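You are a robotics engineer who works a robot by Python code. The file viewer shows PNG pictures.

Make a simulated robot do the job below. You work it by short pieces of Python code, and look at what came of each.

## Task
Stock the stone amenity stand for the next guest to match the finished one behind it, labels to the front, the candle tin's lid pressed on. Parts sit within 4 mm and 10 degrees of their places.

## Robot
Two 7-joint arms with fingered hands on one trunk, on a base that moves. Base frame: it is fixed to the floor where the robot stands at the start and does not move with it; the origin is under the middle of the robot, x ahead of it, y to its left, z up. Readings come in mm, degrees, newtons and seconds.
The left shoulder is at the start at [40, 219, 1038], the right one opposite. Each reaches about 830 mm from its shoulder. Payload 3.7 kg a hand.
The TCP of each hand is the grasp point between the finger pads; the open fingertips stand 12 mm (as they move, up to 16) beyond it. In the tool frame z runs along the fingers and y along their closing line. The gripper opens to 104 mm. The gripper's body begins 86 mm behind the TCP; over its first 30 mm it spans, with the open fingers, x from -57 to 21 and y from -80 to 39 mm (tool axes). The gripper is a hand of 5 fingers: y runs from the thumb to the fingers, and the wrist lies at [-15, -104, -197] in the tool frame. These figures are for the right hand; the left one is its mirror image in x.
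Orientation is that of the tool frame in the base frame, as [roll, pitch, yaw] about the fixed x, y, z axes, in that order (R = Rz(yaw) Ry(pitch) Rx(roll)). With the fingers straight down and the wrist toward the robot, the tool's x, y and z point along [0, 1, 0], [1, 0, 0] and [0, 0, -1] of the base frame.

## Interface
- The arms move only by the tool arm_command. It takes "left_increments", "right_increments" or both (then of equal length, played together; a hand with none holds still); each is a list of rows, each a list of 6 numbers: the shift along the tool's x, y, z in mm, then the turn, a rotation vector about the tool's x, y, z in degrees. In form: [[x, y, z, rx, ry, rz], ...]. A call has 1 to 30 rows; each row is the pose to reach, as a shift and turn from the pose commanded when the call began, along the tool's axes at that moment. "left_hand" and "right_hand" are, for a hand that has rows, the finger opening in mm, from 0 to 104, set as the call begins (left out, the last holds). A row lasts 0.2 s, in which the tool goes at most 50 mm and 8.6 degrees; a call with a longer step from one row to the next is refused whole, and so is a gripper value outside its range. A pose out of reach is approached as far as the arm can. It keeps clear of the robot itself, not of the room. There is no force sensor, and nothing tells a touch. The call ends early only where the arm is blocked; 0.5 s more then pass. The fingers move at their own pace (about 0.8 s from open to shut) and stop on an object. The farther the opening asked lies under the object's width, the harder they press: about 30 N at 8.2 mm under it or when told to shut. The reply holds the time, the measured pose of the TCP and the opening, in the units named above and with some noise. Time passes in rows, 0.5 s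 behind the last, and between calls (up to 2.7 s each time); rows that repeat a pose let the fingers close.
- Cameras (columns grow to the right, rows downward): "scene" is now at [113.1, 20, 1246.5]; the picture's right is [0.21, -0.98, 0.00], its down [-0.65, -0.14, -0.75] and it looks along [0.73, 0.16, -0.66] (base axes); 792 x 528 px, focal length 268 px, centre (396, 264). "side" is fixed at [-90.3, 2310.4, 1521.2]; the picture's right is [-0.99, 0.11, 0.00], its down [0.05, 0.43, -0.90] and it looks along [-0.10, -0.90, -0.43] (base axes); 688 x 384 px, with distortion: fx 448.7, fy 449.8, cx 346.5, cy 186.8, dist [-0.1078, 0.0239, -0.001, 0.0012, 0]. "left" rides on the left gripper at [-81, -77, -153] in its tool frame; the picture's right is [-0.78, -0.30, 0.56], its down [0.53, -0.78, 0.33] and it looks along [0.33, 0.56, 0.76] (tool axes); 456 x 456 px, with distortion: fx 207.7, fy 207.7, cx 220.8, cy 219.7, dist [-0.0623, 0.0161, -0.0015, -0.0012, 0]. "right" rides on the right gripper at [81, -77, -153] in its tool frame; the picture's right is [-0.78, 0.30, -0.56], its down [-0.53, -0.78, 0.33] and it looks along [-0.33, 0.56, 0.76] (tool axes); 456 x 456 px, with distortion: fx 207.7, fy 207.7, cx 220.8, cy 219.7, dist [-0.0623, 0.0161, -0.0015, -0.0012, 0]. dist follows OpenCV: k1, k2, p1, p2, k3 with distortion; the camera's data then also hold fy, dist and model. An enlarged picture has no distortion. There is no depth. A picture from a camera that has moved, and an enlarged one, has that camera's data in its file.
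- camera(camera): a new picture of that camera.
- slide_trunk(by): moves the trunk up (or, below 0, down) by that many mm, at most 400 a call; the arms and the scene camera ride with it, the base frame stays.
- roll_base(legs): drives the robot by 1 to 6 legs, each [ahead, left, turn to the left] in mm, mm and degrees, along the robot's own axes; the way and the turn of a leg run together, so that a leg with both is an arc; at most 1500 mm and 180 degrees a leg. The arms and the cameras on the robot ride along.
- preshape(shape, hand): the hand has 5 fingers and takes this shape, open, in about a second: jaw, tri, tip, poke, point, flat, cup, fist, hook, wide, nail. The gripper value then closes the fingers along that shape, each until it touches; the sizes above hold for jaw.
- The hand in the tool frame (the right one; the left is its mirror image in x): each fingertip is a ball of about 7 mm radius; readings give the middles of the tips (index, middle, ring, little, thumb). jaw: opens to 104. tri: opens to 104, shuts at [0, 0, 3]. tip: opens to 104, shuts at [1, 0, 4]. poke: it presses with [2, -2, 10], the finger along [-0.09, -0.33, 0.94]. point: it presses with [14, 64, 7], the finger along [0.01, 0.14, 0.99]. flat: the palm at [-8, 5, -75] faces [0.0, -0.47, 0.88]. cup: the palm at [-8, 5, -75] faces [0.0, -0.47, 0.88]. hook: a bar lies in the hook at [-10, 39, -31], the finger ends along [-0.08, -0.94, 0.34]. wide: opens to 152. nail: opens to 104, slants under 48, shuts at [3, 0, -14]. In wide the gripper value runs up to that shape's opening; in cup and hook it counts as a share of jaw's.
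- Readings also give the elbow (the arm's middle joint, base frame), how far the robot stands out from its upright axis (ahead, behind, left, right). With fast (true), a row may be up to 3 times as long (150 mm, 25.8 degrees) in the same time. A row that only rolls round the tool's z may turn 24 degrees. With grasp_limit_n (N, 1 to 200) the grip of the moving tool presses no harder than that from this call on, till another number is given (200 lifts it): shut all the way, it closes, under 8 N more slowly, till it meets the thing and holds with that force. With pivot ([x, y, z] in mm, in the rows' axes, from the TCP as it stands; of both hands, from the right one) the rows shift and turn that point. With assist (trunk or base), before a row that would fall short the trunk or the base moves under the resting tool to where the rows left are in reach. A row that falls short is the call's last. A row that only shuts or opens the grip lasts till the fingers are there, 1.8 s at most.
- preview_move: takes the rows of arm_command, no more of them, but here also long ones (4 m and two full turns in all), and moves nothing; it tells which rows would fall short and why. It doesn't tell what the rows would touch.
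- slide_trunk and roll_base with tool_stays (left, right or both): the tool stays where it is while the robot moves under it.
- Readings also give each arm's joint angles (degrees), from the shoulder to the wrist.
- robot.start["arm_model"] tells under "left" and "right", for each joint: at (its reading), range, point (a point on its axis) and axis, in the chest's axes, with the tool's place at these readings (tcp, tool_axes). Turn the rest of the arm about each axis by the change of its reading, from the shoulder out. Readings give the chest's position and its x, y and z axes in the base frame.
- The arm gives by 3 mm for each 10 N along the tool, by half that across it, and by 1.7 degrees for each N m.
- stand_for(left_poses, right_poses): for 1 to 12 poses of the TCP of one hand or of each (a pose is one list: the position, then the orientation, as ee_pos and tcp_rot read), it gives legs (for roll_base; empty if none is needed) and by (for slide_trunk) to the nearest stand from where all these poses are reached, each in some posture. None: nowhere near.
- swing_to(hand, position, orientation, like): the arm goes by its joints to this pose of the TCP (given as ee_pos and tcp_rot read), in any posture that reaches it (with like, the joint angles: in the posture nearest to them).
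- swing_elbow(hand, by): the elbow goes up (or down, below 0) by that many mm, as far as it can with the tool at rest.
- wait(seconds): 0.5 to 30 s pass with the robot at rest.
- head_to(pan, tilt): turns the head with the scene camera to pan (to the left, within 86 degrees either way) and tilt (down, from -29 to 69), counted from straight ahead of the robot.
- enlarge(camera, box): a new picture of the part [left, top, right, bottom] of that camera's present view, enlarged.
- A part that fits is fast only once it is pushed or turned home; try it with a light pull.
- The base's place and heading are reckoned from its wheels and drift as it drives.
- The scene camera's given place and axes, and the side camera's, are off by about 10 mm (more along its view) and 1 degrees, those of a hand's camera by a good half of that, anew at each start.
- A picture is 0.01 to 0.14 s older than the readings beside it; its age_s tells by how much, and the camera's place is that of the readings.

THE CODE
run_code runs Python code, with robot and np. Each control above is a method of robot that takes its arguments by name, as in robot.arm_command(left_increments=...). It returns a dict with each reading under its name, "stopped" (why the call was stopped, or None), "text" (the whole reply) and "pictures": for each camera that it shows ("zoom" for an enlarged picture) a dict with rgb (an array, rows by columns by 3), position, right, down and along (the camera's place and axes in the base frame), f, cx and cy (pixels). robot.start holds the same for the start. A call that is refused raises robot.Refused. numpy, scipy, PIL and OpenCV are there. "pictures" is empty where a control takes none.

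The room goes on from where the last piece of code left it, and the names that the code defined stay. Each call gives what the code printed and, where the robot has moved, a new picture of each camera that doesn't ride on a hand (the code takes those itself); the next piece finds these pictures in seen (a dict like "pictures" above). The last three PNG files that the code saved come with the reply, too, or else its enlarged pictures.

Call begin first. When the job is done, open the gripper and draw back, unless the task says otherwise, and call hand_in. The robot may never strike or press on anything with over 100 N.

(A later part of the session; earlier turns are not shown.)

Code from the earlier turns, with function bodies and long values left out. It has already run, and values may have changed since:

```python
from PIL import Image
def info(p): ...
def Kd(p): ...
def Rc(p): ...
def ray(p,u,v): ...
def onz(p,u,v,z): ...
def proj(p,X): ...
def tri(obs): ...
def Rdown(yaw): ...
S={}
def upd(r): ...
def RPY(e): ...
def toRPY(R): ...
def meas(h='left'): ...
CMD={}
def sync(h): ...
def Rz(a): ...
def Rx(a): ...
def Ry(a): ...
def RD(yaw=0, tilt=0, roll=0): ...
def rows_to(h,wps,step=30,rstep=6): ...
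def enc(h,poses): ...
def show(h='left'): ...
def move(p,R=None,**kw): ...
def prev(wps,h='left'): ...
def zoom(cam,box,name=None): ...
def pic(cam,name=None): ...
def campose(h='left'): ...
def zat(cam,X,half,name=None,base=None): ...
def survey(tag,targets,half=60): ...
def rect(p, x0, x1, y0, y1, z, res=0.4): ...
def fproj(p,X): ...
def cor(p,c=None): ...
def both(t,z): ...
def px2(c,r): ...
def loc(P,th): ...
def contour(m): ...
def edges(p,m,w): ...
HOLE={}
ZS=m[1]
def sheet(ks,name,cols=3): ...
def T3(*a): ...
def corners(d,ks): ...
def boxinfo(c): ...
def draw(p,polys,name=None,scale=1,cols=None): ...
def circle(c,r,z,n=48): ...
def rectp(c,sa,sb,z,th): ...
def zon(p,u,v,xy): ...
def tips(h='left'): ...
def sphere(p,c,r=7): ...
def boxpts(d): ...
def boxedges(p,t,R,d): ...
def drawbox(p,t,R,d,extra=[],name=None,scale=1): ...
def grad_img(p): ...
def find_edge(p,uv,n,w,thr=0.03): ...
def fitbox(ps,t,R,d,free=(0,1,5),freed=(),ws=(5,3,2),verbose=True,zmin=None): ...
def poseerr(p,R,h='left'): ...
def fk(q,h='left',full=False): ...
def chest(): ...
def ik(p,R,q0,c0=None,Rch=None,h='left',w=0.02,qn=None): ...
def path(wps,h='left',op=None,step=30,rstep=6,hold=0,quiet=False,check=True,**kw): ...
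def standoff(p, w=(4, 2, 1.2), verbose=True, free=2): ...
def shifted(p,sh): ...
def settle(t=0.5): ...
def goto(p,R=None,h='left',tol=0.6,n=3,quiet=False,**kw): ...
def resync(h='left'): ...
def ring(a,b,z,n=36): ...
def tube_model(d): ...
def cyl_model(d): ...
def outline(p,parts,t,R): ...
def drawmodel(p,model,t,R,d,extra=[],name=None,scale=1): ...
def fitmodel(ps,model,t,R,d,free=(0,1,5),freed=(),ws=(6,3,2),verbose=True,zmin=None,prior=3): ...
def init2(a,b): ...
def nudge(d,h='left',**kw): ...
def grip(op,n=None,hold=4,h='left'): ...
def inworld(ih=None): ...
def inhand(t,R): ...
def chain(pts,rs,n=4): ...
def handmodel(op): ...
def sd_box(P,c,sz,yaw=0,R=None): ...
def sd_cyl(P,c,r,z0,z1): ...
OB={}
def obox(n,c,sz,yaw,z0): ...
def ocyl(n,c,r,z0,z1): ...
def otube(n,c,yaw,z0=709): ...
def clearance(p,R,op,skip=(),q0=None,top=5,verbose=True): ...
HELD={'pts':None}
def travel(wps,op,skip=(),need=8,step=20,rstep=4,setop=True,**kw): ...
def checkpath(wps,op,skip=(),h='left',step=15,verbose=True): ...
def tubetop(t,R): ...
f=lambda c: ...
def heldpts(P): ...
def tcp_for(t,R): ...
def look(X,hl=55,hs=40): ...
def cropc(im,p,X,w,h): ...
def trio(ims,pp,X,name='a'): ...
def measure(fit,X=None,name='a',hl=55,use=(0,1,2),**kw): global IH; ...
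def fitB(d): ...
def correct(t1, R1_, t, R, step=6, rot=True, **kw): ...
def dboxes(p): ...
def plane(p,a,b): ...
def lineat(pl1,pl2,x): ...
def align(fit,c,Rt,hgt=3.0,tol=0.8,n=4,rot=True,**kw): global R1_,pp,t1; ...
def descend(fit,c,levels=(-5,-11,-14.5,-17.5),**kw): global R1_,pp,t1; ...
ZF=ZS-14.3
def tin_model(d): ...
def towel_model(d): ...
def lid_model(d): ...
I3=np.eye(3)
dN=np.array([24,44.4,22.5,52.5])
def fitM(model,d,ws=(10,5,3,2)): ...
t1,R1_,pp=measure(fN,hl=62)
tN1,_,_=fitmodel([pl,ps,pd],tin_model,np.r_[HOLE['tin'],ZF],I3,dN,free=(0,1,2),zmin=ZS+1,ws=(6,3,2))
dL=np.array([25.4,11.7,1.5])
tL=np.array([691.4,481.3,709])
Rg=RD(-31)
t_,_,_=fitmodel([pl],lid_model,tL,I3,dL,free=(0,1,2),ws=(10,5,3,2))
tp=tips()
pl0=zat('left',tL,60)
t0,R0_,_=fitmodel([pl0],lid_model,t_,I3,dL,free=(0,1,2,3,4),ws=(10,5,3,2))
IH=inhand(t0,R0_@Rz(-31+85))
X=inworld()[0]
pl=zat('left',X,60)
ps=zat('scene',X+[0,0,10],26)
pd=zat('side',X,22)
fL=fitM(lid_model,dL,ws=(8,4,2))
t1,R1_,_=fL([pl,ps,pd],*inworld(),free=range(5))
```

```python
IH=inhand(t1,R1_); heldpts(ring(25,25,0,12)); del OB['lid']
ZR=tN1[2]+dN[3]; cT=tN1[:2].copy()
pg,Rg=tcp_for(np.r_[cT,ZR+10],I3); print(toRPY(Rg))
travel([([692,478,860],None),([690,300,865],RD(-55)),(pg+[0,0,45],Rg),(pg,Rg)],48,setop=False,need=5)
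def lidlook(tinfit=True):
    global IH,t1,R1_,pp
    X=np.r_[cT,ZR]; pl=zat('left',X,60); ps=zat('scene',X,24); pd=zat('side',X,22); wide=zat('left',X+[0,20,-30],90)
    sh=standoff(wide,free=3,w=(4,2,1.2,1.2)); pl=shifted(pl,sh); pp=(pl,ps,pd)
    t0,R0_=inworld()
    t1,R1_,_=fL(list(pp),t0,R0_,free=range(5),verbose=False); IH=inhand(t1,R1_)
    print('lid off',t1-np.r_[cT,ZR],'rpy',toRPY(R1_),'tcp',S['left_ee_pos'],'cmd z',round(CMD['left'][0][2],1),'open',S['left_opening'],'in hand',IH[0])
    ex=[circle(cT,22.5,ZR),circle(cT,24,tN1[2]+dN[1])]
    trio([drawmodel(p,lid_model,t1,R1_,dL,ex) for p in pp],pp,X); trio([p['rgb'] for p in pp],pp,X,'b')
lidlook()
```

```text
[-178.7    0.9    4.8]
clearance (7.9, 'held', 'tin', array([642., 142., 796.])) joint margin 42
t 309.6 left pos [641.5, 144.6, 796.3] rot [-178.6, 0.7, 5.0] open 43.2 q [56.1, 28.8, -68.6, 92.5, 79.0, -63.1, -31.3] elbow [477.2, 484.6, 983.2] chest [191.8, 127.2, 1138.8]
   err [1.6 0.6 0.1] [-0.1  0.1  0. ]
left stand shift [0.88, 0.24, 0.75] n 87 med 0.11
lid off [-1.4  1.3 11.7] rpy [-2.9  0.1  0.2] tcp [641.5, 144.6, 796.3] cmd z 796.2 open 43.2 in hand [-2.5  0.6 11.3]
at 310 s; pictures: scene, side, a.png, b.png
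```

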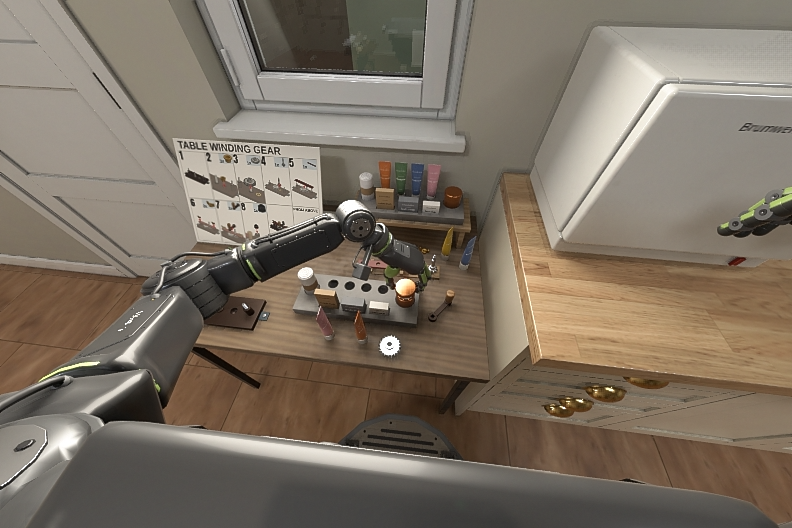

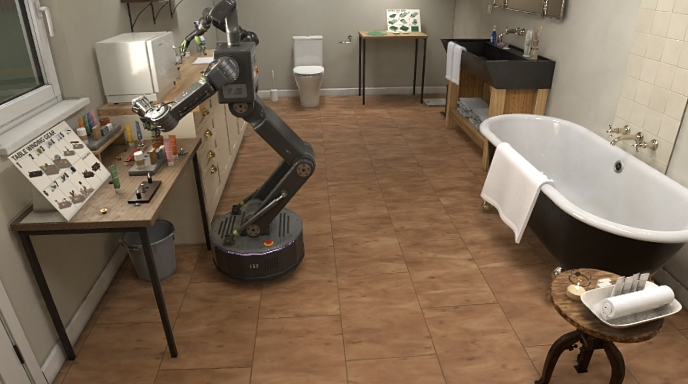

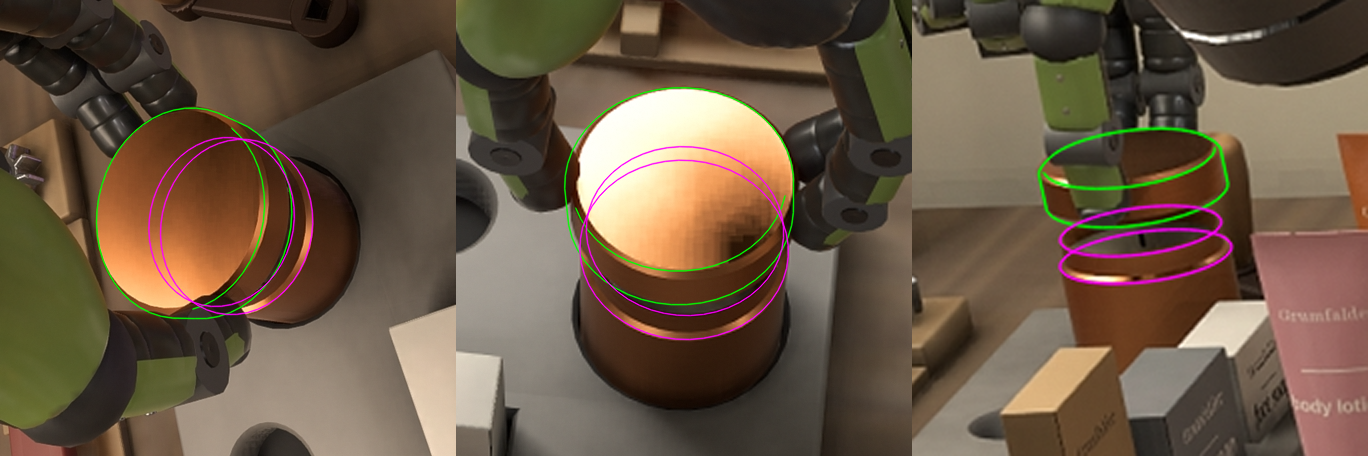

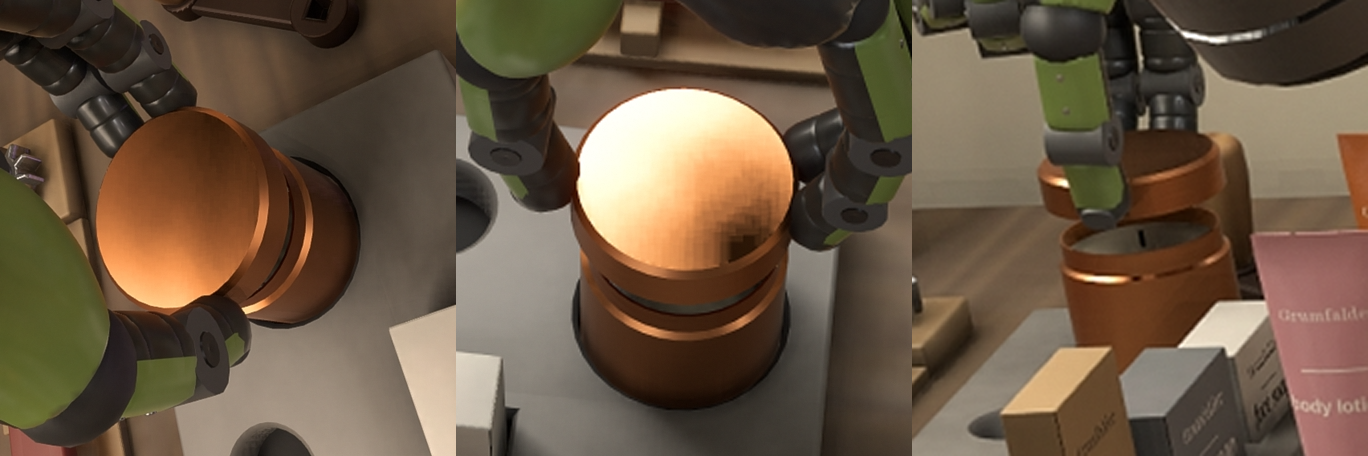

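```python
def lid_model(d):
    r,H,ch=d; return [(np.vstack([ring(r,r,0,48),ring(r,r,H-ch,48),ring(r-ch,r-ch,H,48)]),'sil',(-1,H+1)),(ring(r-ch,r-ch,H,48),'all',None),(ring(r,r,H-ch,48),'front',None)]
def score(ps,model,t,R,d):
    s=[];parts=model(d)
    for p in ps:
        q=cor(p); v=[]
        for k,i,j,zr in outline(p,parts,t,R):
            P=parts[k][0][[i,j]]@R.T+t; ab=fproj(q,P); n=(ab[1]-ab[0])[::-1]*[1,-1]
            if np.linalg.norm(n)<1: continue
            n/=np.linalg.norm(n); e=find_edge(p,ab.mean(0),n,3); sc_=np.linalg.norm(P[0]-q['position'])/q['f']
            v.append(0 if e is None else np.exp(-.5*(np.linalg.norm(e-ab.mean(0))*sc_/0.35)**2))
        s.append(np.mean(v))
    return np.array(s)
def lidfit(pp,t0,R0_,seeds=((0,0),(3,0),(6,0),(-3,0),(3,3),(3,-3))):
    best=None
    for ax,ay in seeds:
        t,R,_=fitmodel(list(pp),lid_model,t0,Rx(ax)@Ry(ay)@R0_,dL,free=range(5),ws=(6,3,2,1.5),prior=6,verbose=False); s=score(pp,lid_model,t,R,dL)
        print('   seed',ax,ay,t-np.r_[cT,ZR],toRPY(R),np.round(s,2).tolist())
        if best is None or s.sum()>best[0]: best=(s.sum(),t,R)
    return best[1],best[2]
t1,R1_=lidfit(pp,t1+[0.5,-1,0.5],I3); IH=inhand(t1,R1_)
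X=np.r_[cT,ZR]; trio([drawmodel(p,lid_model,t1,R1_,dL) for p in pp],pp,X); print(S['left_fingertips'])
```

```text
seed 0 0 [-1.3  1.  12.4] [-0.2  1.   0. ] [0.88, 0.6, 0.59]
   seed 3 0 [-1.3  1.  12.4] [-0.2  1.  -0. ] [0.88, 0.61, 0.59]
   seed 6 0 [-0.8  0.4 11.9] [5.  1.1 0. ] [0.55, 0.56, 0.35]
   seed -3 0 [-1.3  1.  12.4] [-0.1  1.   0. ] [0.89, 0.6, 0.59]
   seed 3 3 [-1.3  0.9 12.3] [-0.3  1.   0. ] [0.87, 0.62, 0.58]
   seed 3 -3 [-1.3  0.9 12.3] [-0.3  0.9 -0.1] [0.86, 0.62, 0.58]
[[-9.3, 29.1, 4.4], [9.4, 28.7, 4.0], [25.0, -4.4, -64.6], [37.2, -6.1, -70.4], [0.1, -30.0, 3.3]]
at 310 s; pictures: a.png
```

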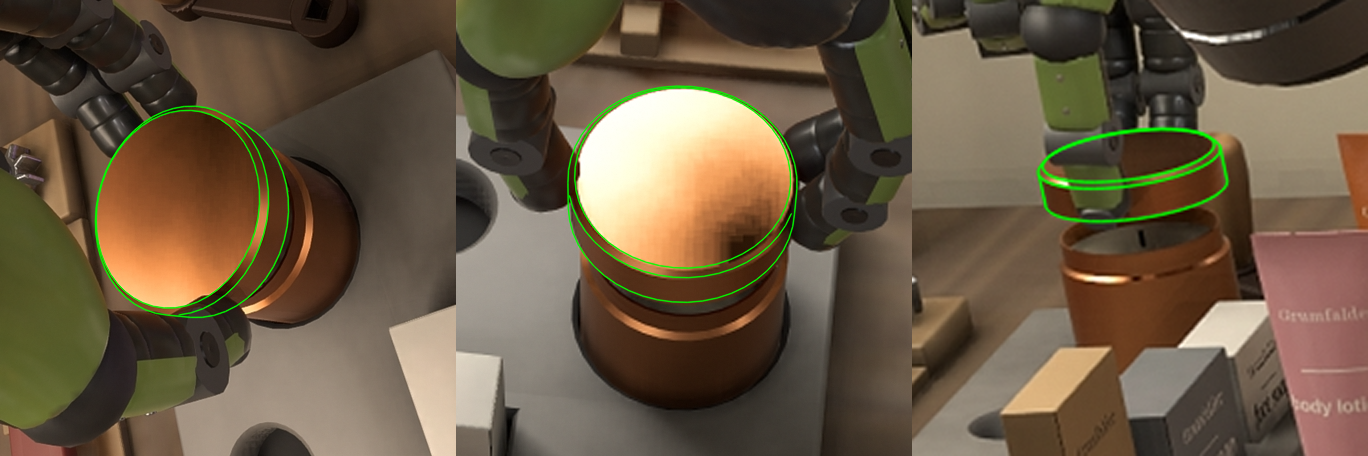

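```python
def lidlook(seeds=((0,0),),quiet=False):
    global IH,t1,R1_,pp
    X=np.r_[cT,ZR]; pl=zat('left',X,60); ps=zat('scene',X,24); pd=zat('side',X,22); wide=zat('left',X+[0,20,-30],90)
    sh=standoff(wide,free=3,w=(4,2,1.2,1.2)); pl=shifted(pl,sh); pp=(pl,ps,pd)
    t0,R0_=inworld()
    t1,R1_=lidfit(pp,t0,R0_,seeds); IH=inhand(t1,R1_)
    print('lid off',t1-np.r_[cT,ZR],'rpy',toRPY(R1_),'tcp',S['left_ee_pos'],'cmd z',round(CMD['left'][0][2],1),'open',S['left_opening'],'in hand',IH[0])
    ex=[circle(cT,22.5,ZR),circle(cT,24,tN1[2]+dN[1])]
    trio([drawmodel(p,lid_model,t1,R1_,dL,ex) for p in pp],pp,X); trio([p['rgb'] for p in pp],pp,X,'b')
correct(t1,R1_,np.r_[cT,ZR+3],I3,step=3,hold=1); lidlook()
for i in range(3):
    if np.linalg.norm(t1[:2]-cT)<0.6: break
    correct(t1,R1_,np.r_[cT,ZR+2.5],I3,step=3,hold=1,rot=False); lidlook()
```

```text
left stand shift [-0.17, -0.16, -0.57] n 83 med 0.1
   seed 0 0 [-1.3 -0.5  3.9] [-0.   0.4 -0.3] [0.88, 0.6, 0.6]
lid off [-1.3 -0.5  3.9] rpy [-0.   0.4 -0.3] tcp [642.1, 142.7, 788.2] cmd z 786.8 open 43.2 in hand [-3.2  0.5 11. ]
left stand shift [-0.29, -1.27, 0.45] n 81 med 0.11
   seed 0 0 [ 0.2 -0.4  2.5] [ 0.   0.4 -0.4] [0.86, 0.56, 0.63]
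lid off [ 0.2 -0.4  2.5] rpy [ 0.   0.4 -0.4] tcp [644.4, 142.5, 786.8] cmd z 785.4 open 43.2 in hand [-3.9  0.1 11. ]
at 311 s; pictures: scene, side, a.png, b.png
```

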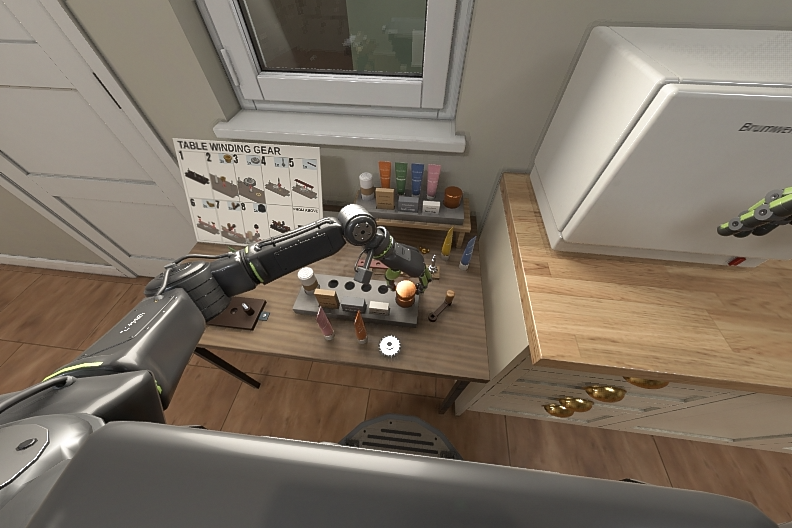

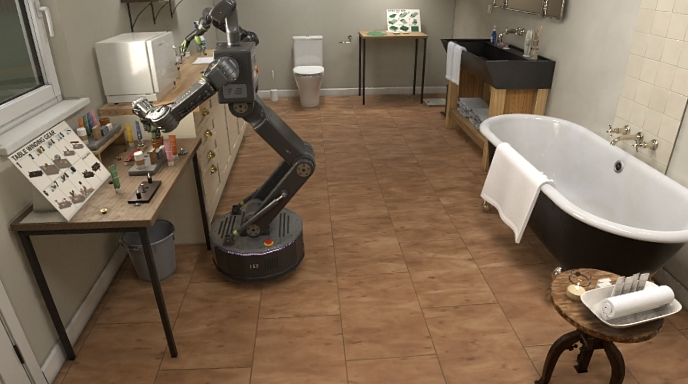

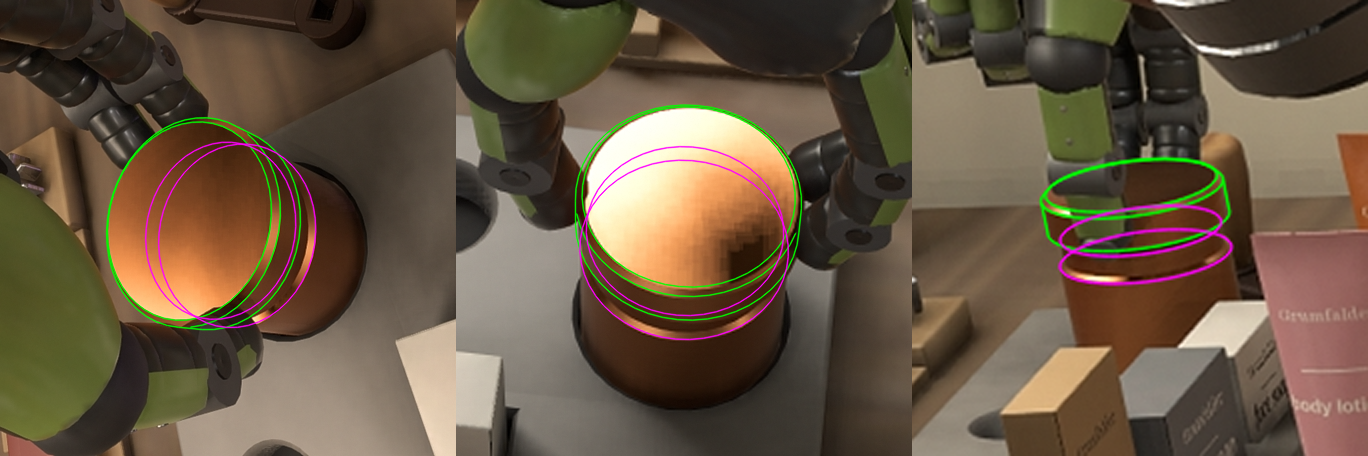

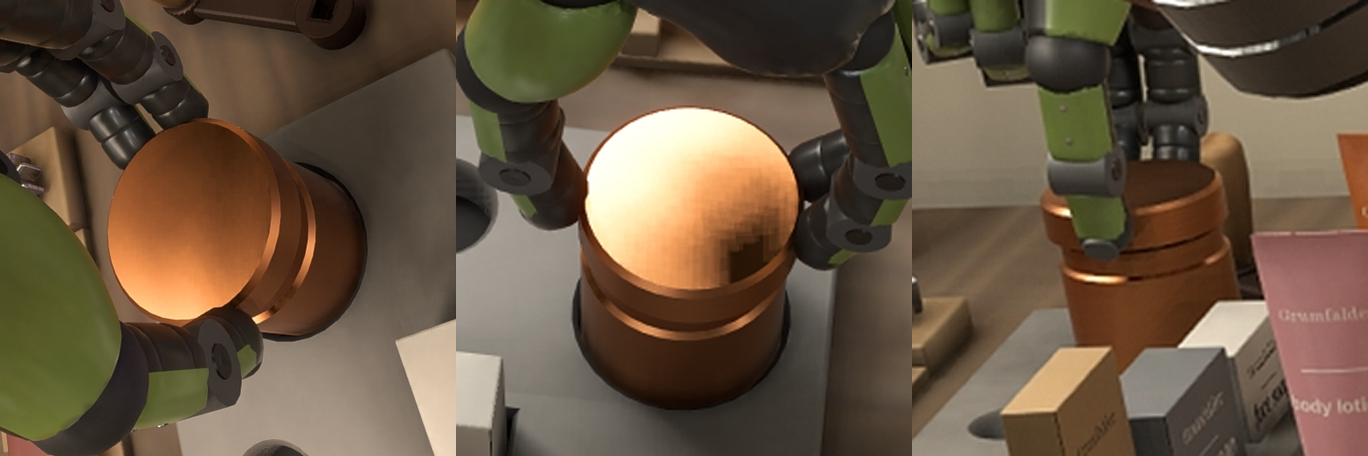

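```python
nudge([0,0.3,-6],step=1.5); lidlook()
```

```text
left stand shift [0.84, -0.85, 0.09] n 74 med 0.1
   seed 0 0 [ 0.1  0.2 -4. ] [-2.8 -1.3 -0.2] [0.66, 0.58, 0.43]
lid off [ 0.1  0.2 -4. ] rpy [-2.8 -1.3 -0.2] tcp [643.0, 143.3, 780.3] cmd z 779.4 open 43.2 in hand [-2.7  0.4 11. ]
at 313 s; pictures: scene, side, a.png, b.png
```

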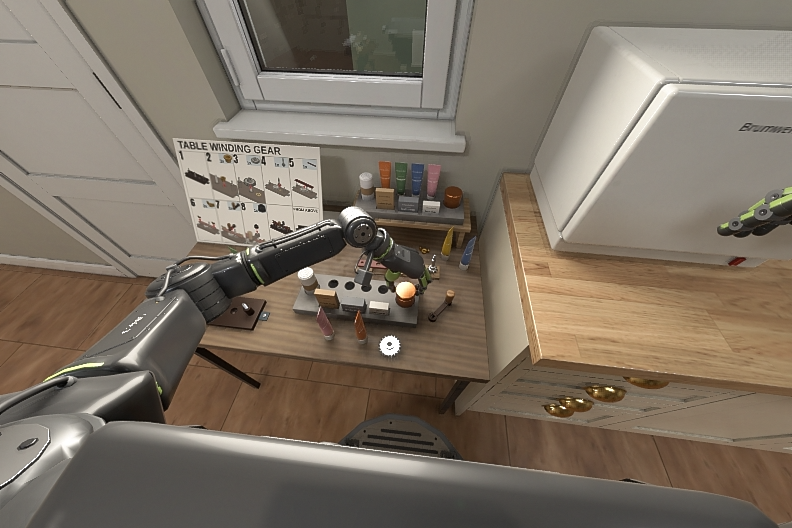

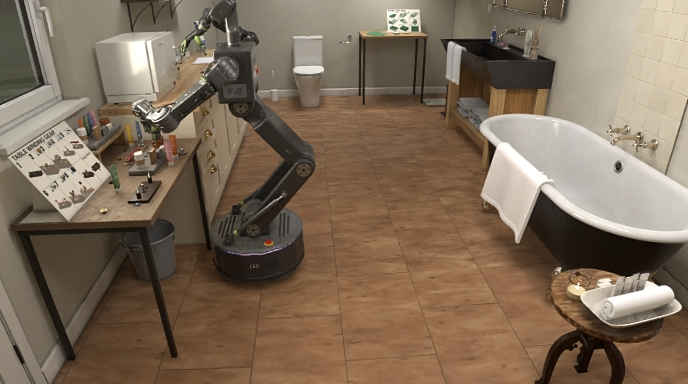

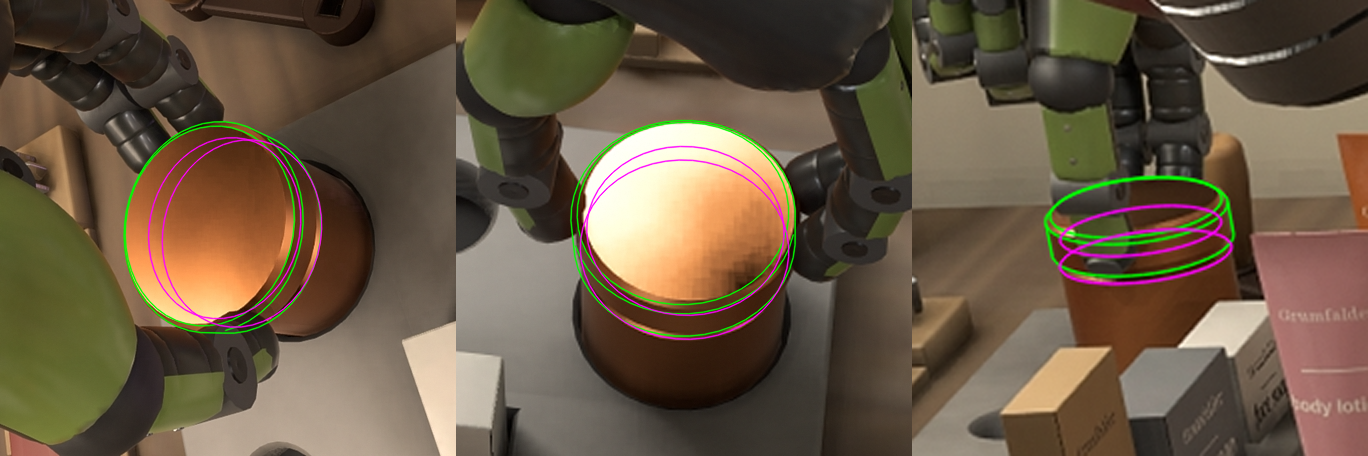

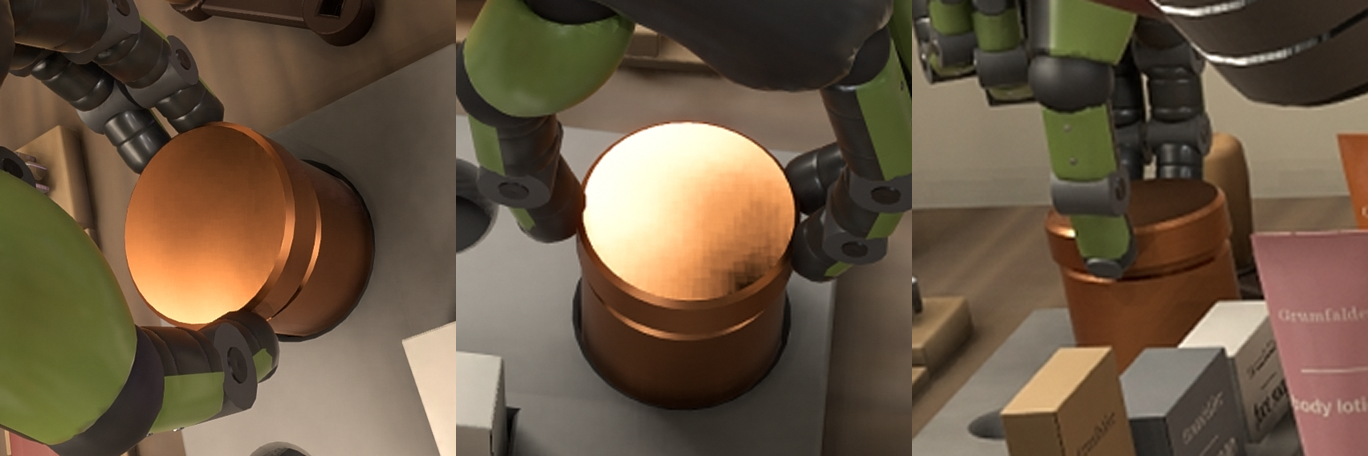

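```python
t1,R1_=lidfit(pp,t1+[0,-.5,0.5],I3,seeds=((0,0),(2,1),(0,2))); IH=inhand(t1,R1_)
nudge([0,0,-5],step=1.25); lidlook(seeds=((0,0),(2,1),(2,-1)))
```

```text
seed 0 0 [ 0.  -0.3 -3.5] [-0.   1.9 -0. ] [0.66, 0.73, 0.58]
   seed 2 1 [ 0.  -0.3 -3.5] [ 0.   1.9 -0. ] [0.65, 0.73, 0.57]
   seed 0 2 [ 0.1 -0.1 -3.4] [-0.1  2.  -0. ] [0.77, 0.59, 0.6]
left stand shift [0.17, -1.12, -0.19] n 76 med 0.11
   seed 0 0 [ 0.   0.1 -7.2] [-0.1  0.5 -0. ] [0.85, 0.58, 0.6]
   seed 2 1 [ 0.   0.1 -7.2] [-0.1  0.5  0. ] [0.85, 0.58, 0.61]
   seed 2 -1 [ 0.   0.1 -7.2] [-0.1  0.5  0. ] [0.85, 0.58, 0.61]
lid off [ 0.   0.1 -7.2] rpy [-0.1  0.5  0. ] tcp [641.5, 144.1, 776.4] cmd z 774.4 open 43.1 in hand [-1.3  1.4 10.3]
at 314 s; pictures: scene, side, a.png, b.png
```

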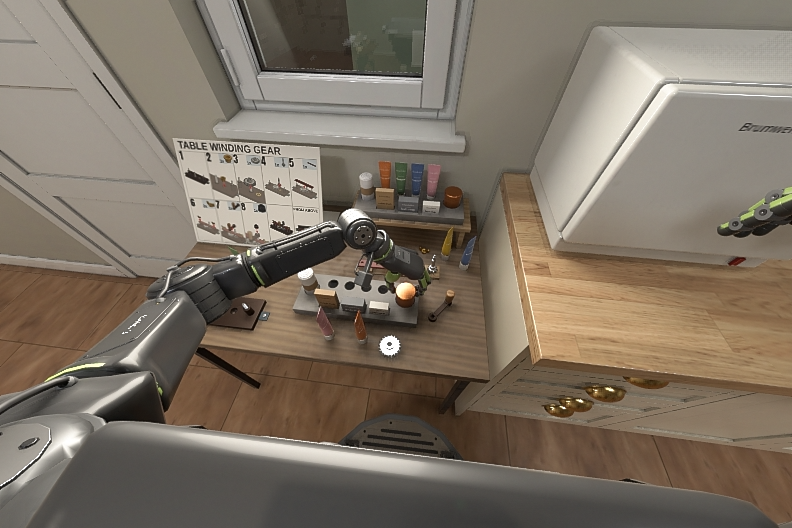

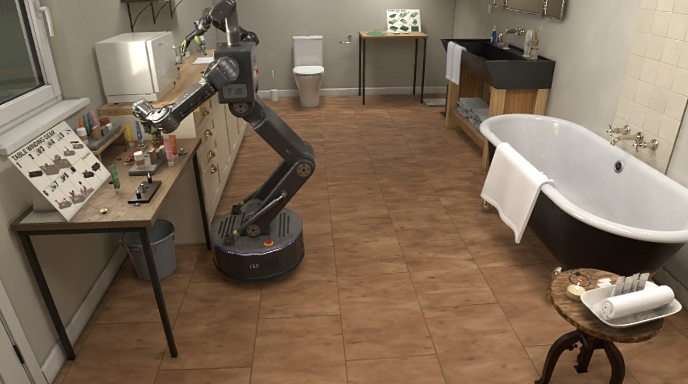

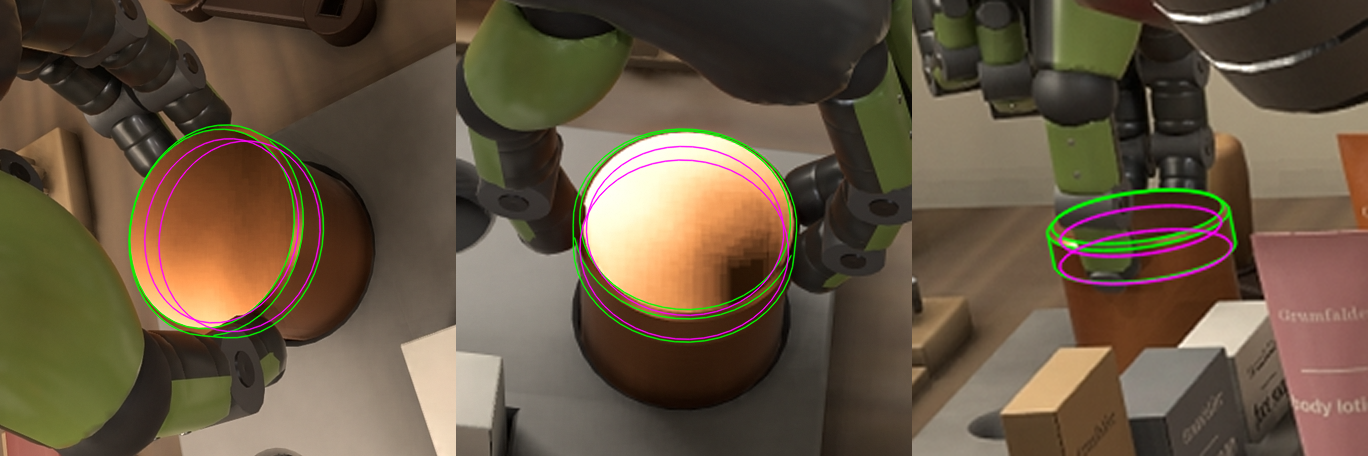

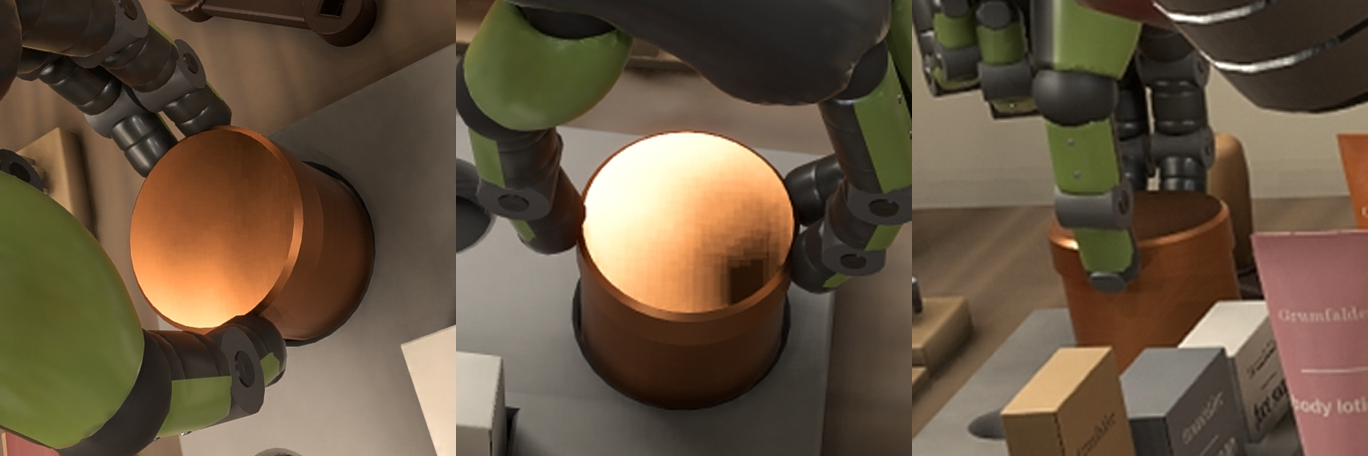

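```python
grip(53,hold=3); grip(64,hold=2)
nudge([0,0,35],step=6); HELD['pts']=None
ocyl('tin',HOLE['tin'],25.4,ZF,778)
nudge([-20,60,40],step=15); settle()
def lidtop():
    X=np.r_[cT,ZR]; ps=zat('scene',X,24); pd=zat('side',X,22)
    t,_,_=fitmodel([ps,pd],lid_model,np.r_[cT,ZR-8],I3,dL,free=(0,1,2),ws=(6,3,2,1.5),prior=6,verbose=False)
    t2,R2_,_=fitmodel([ps,pd],lid_model,t,I3,dL,free=range(5),ws=(3,2,1.5),prior=6,verbose=False)
    print('lid',t,'top above stand',round(t[2]+dL[1]-ZS,2),'tilt',toRPY(R2_)); return t,ps,pd
tl0,psl0,pdl0=lidtop()
rs=[zat('scene',[900,250,830],40),zat('scene',[900,60,830],40)]; rd=zat('side',[920,160,840],32)
dS=np.array([114.8,318.7,26.7])
tr,Rr,_=fitbox(rs+[rd],[926,155,800],Rz(-1.9),dS,free=(0,1,2,5),ws=(14,8,4,2))
Image.fromarray(np.hstack([drawbox(p,tr,Rr,dS) for p in rs])[:,100:-100]).save('a.png'); drawbox(rd,tr,Rr,dS,name='b');
```

```text
opening 53.3 tips [[-9.1, 34.6, 3.8], [9.6, 33.0, 4.6]] [-0.2, -34.4, 2.9] pos [642.6, 142.8, 775.2]
opening 63.3 tips [[-9.6, 39.2, 3.4], [8.0, 39.0, 4.0]] [-0.5, -40.2, 3.0] pos [642.6, 142.8, 775.2]
lid [640.3 142.6 766. ] top above stand 42.0 tilt [-0.3 -0.5  0. ]
box t [924.2 153.7 799.5] rpy [ 0.   0.  -1.4] d [114.8 318.7  26.7] n 847 med 0.69
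at 321 s; pictures: scene, side, a.png, b.png
```

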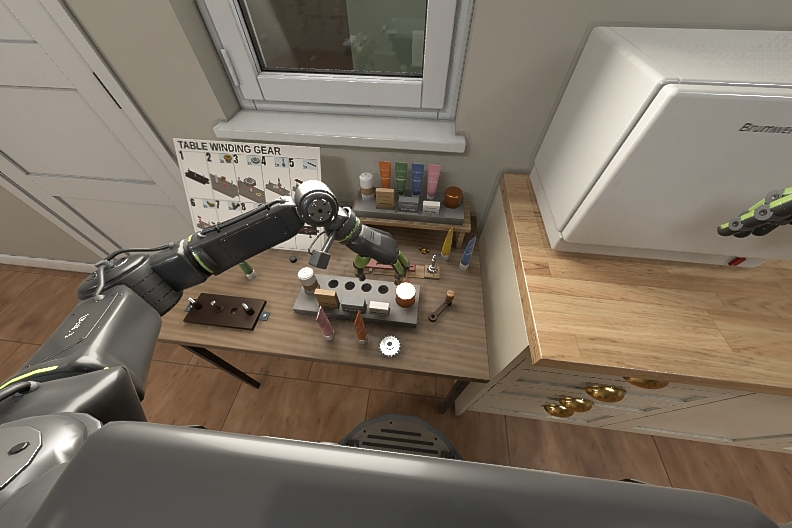

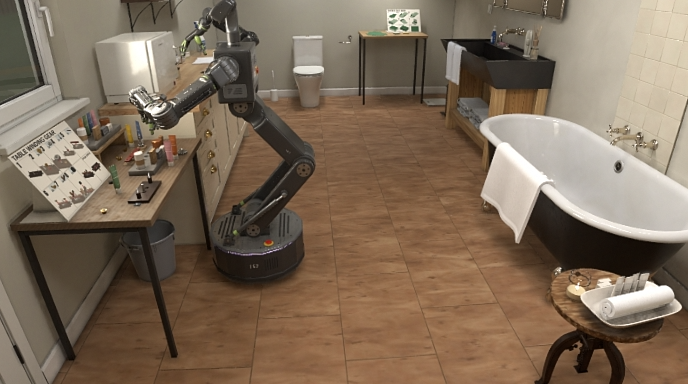

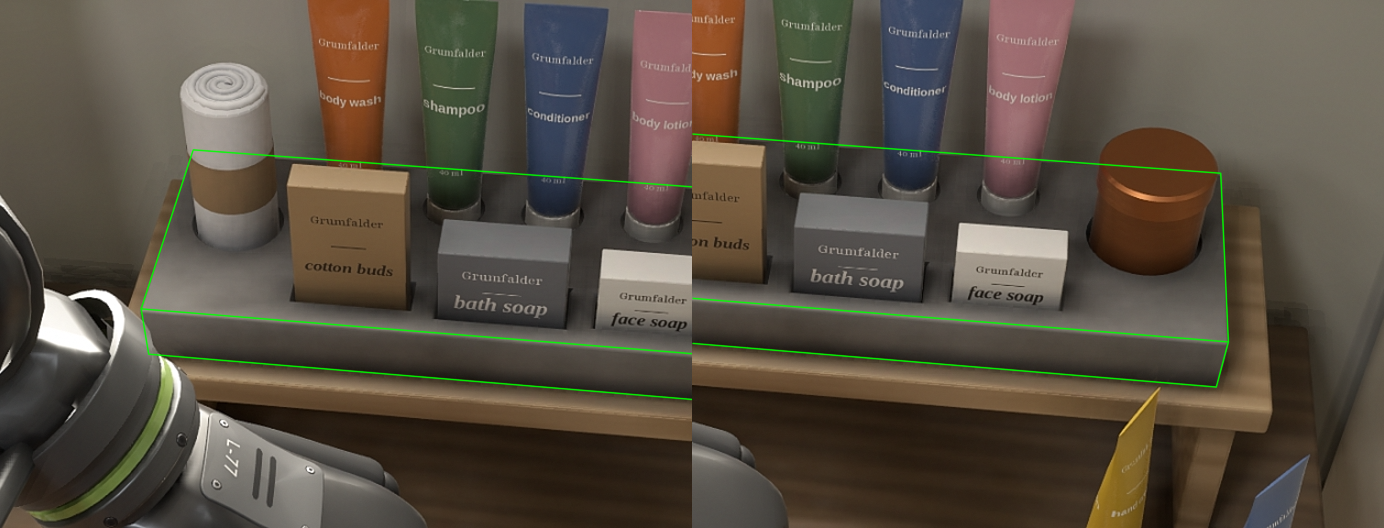

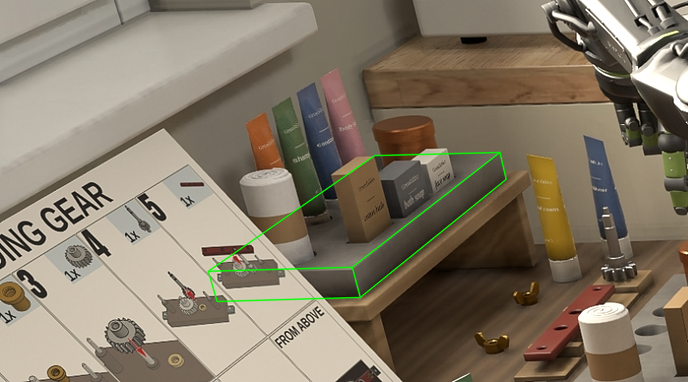

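```python
prt=zat('scene',[920,30,850],22)
def rim_model(d): return [(ring(d[0],d[0],0,64),'front',None)]
c_ref=tr[:2]+Rz(-1.9)[:2,:2]@(np.array([4.6,-125])-[-3.7,-1.2]); zr=826.2
tp_,_,_=fitmodel([prt],rim_model,np.r_[c_ref,zr],I3,[25.8],free=(0,1),ws=(8,5,3,2))
tq,_,_=fitmodel([prt],lid_model,tp_+[0,0,29],I3,dL,free=(1,2),ws=(12,8,4,2))
print('ref lid top above stand',tq[2]+dL[1]-zr)
im=draw(prt,[circle(tp_,25.8,zr),circle(tq,23.9,tq[2]+11.7),circle(tq,25.4,tq[2])],scale=2)
u,v=fproj(cor(prt),tq)[0]*2; Image.fromarray(im[int(v)-300:int(v)+400,int(u)-350:int(u)+350]).save('a.png')
```

```text
fit t [928.2  29.9 826.2] rpy [0. 0. 0.] d [25.8] n 31 med 0.06
fit t [928.2  29.8 855.9] rpy [0. 0. 0.] d [25.4 11.7  1.5] n 122 med 0.06
ref lid top above stand 41.43158116617349
at 321 s; pictures: a.png
```

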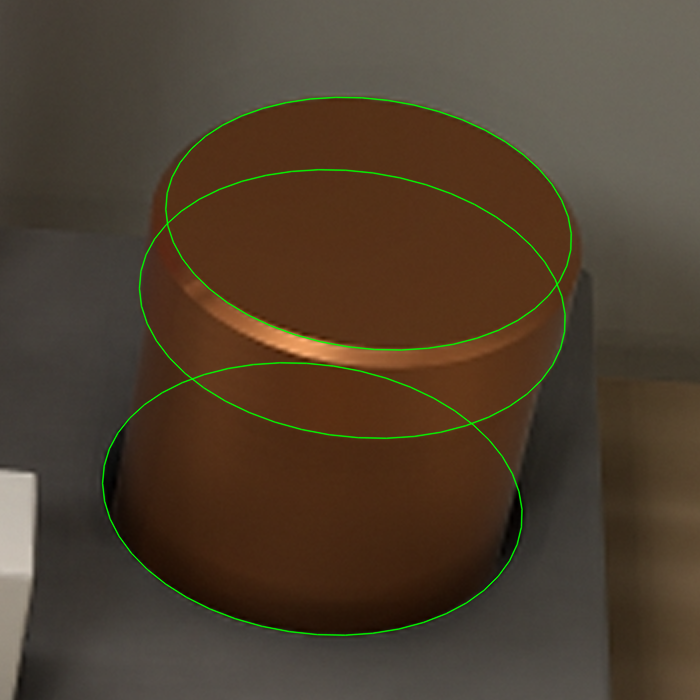

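```python
upd(robot.preshape(shape='poke',hand='left')); print(S['left_fingertips'],S['left_opening'])
resync(); Rg=RD(-85)
pk=np.array([-2,-2,10.]); ztop=ZS+42
pg=np.r_[cT,ztop]-Rg@pk
travel([(pg+[0,0,45],Rg)],20,setop=False)
goto(pg+[0,0,7],Rg,step=8,n=2)
X=np.r_[cT,ztop]; pl=zat('left',X,60); ps=zat('scene',X,24); pd=zat('side',X,22); tp=tips(); print(tp[0],S['left_fingertips'])
trio([draw(p,[sphere(p,tp[0]),circle(cT,3,ztop),circle(cT,23.9,ztop)]) for p in (pl,ps,pd)],(pl,ps,pd),X)
```

```text
[[-2.4, 6.3, 5.2], [9.2, -3.3, -41.3], [24.9, -7.0, -48.6], [38.4, -7.5, -55.7], [-10.2, 1.6, -39.0]] 0.0
clearance (42.7, 'index', 'tin', array([642., 141., 833.])) joint margin 42
t 323.7 left pos [640.4, 140.3, 833.0] rot [-179.9, 0.1, 5.0] open 0.0 q [58.5, 29.7, -66.8, 95.9, 80.5, -65.2, -28.7] elbow [481.1, 487.1, 995.8] chest [191.9, 127.0, 1139.0]
   err [-2.1 -0.7  0.3] [ 0.1  0.1 -0. ]
t 326.7 left pos [642.2, 140.9, 796.2] rot [-180.0, 0.1, 5.0] open 0.0 q [56.2, 29.0, -69.2, 92.5, 79.5, -61.1, -31.9] elbow [472.7, 483.0, 984.2] chest [191.8, 127.2, 1138.0]
   left to go [ 0.3  0.1 -1.5] [0.01, -0.1, -0.0] iters 2 off [ 1.  -1.1  0.3]
[640.  140.2 792.5] [[-2.2, 0.5, 3.7], [8.4, -3.9, -47.7], [24.3, -6.8, -54.8], [36.9, -9.2, -61.8], [-5.4, -2.4, -40.7]]
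at 327 s; pictures: scene, side, a.png
```

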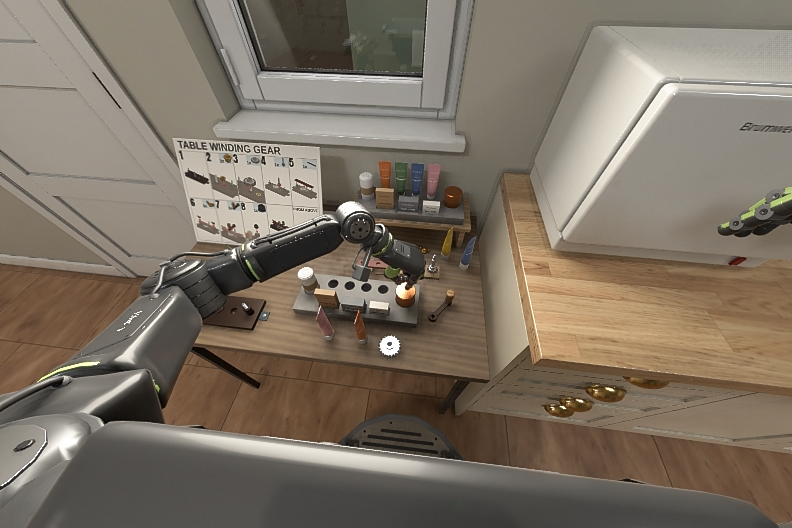

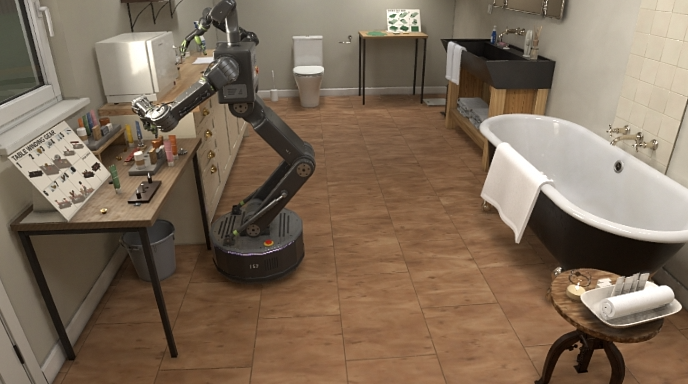

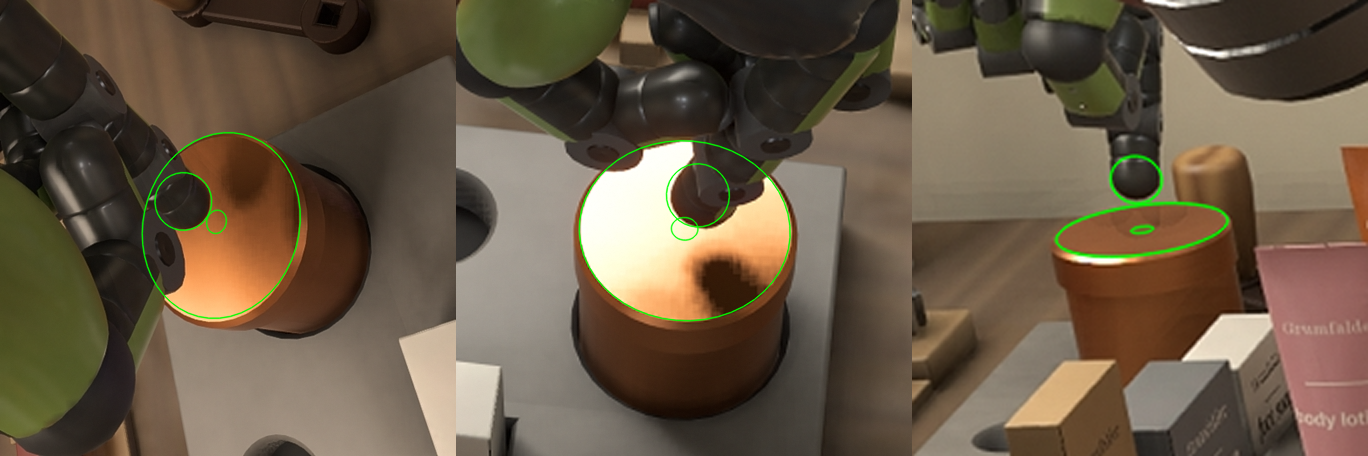

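```python
nudge([0,2.0,-7],step=2); z0c=CMD['left'][0][2]-S['left_ee_pos'][2]; print(S['left_ee_pos'],'bias',round(z0c,1))
for k in range(5):
    nudge([0,0,-3],step=1,hold=1)
    give=S['left_ee_pos'][2]-CMD['left'][0][2]+z0c
    print('cmd',round(CMD['left'][0][2],1),'tcp',S['left_ee_pos'],'give',round(give,1),'~N',round(give/0.3),'tip',S['left_fingertips'][0],np.round(tips()[0],1)); tl,ps,pd=lidtop()
    if give>8.5 or abs(S['left_fingertips'][0][1])>8: break
pl=zat('left',X,60)
trio([p['rgb'] for p in (pl,ps,pd)],(pl,ps,pd),X)
```

```text
[642.6, 143.4, 787.6] bias 0.4
cmd 785.0 tcp [642.7, 142.1, 788.3] give 3.7 ~N 12 tip [-3.1, -1.6, 2.8] [639.5 143.4 785.5]
lid [640.7 142.6 765.9] top above stand 41.95 tilt [-0.1 -0.6  0. ]
cmd 782.0 tcp [642.4, 140.2, 787.0] give 5.4 ~N 18 tip [-3.3, -2.1, 1.7] [638.9 142.  785.3]
lid [640.8 142.6 765.9] top above stand 41.9 tilt [-0.2  0.1  0. ]
cmd 779.0 tcp [642.3, 140.6, 787.2] give 8.6 ~N 29 tip [-2.1, -0.8, 2.4] [640.1 141.2 784.8]
lid [640.4 142.5 765.8] top above stand 41.83 tilt [-0.1 -0.7 -0. ]
at 331 s; pictures: scene, side, a.png
```

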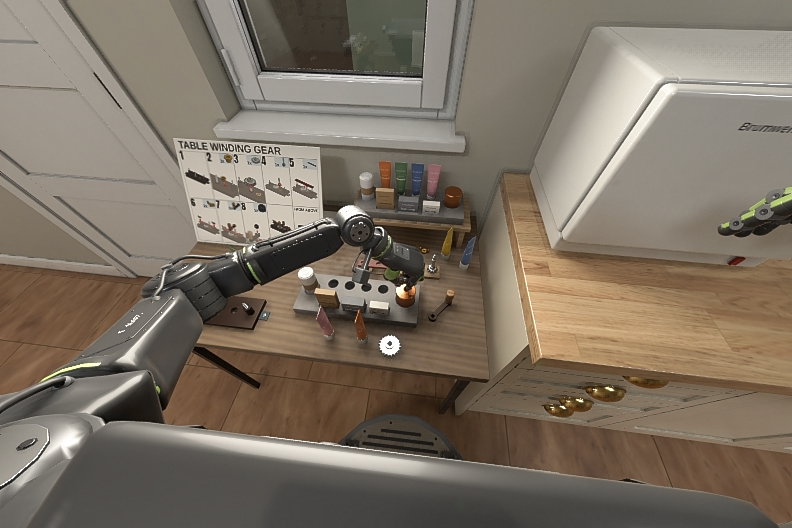

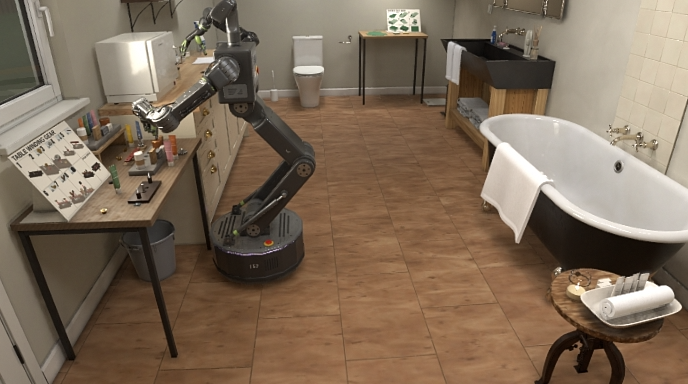

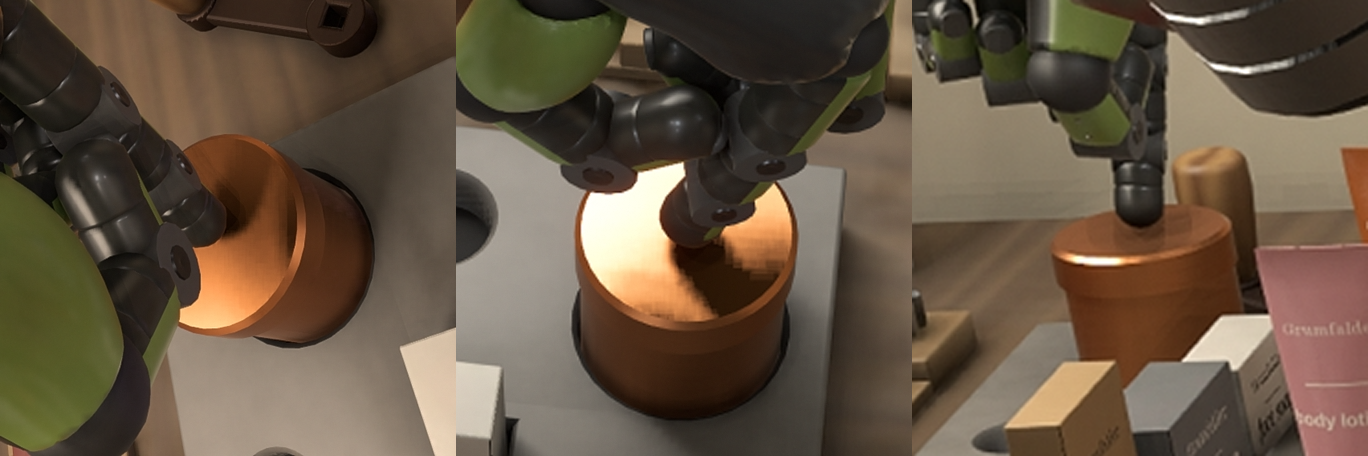

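```python
nudge([0,0,-3.5],step=1,hold=3)
give=S['left_ee_pos'][2]-CMD['left'][0][2]+z0c
print('cmd',round(CMD['left'][0][2],1),'tcp',S['left_ee_pos'],'give',round(give,1),'~N',round(give/0.3),'tip',S['left_fingertips'][0]); tl,ps,pd=lidtop()
nudge([0,0,16],step=3); nudge([0,0,55],step=15)
tl,ps,pd=lidtop()
# same single-picture method as for the finished tin
tp_,_,_=fitmodel([ps],rim_model,np.r_[HOLE['tin'],ZS],I3,[25.8],free=(0,1),ws=(4,3,2))
upd(robot.preshape(shape='tri',hand='left')); grip(66,hold=4)
Image.fromarray(ps['rgb']).save('a.png'); Image.fromarray(pd['rgb']).save('b.png')
```

```text
cmd 775.5 tcp [642.5, 140.3, 786.6] give 11.5 ~N 38 tip [-2.5, -1.9, 2.0]
lid [640.6 142.5 765.9] top above stand 41.9 tilt [-0.  -0.3  0. ]
lid [640.1 142.5 765.9] top above stand 41.95 tilt [-0.2 -0.6  0. ]
fit t [639.9 142.7 735.7] rpy [0. 0. 0.] d [25.8] n 29 med 0.06
opening 65.3 tips [[-7.9, 40.5, 4.7], [8.9, 40.4, 3.8]] [0.6, -39.6, 2.7] pos [643.6, 143.5, 847.4]
at 339 s; pictures: scene, side, a.png, b.png
```

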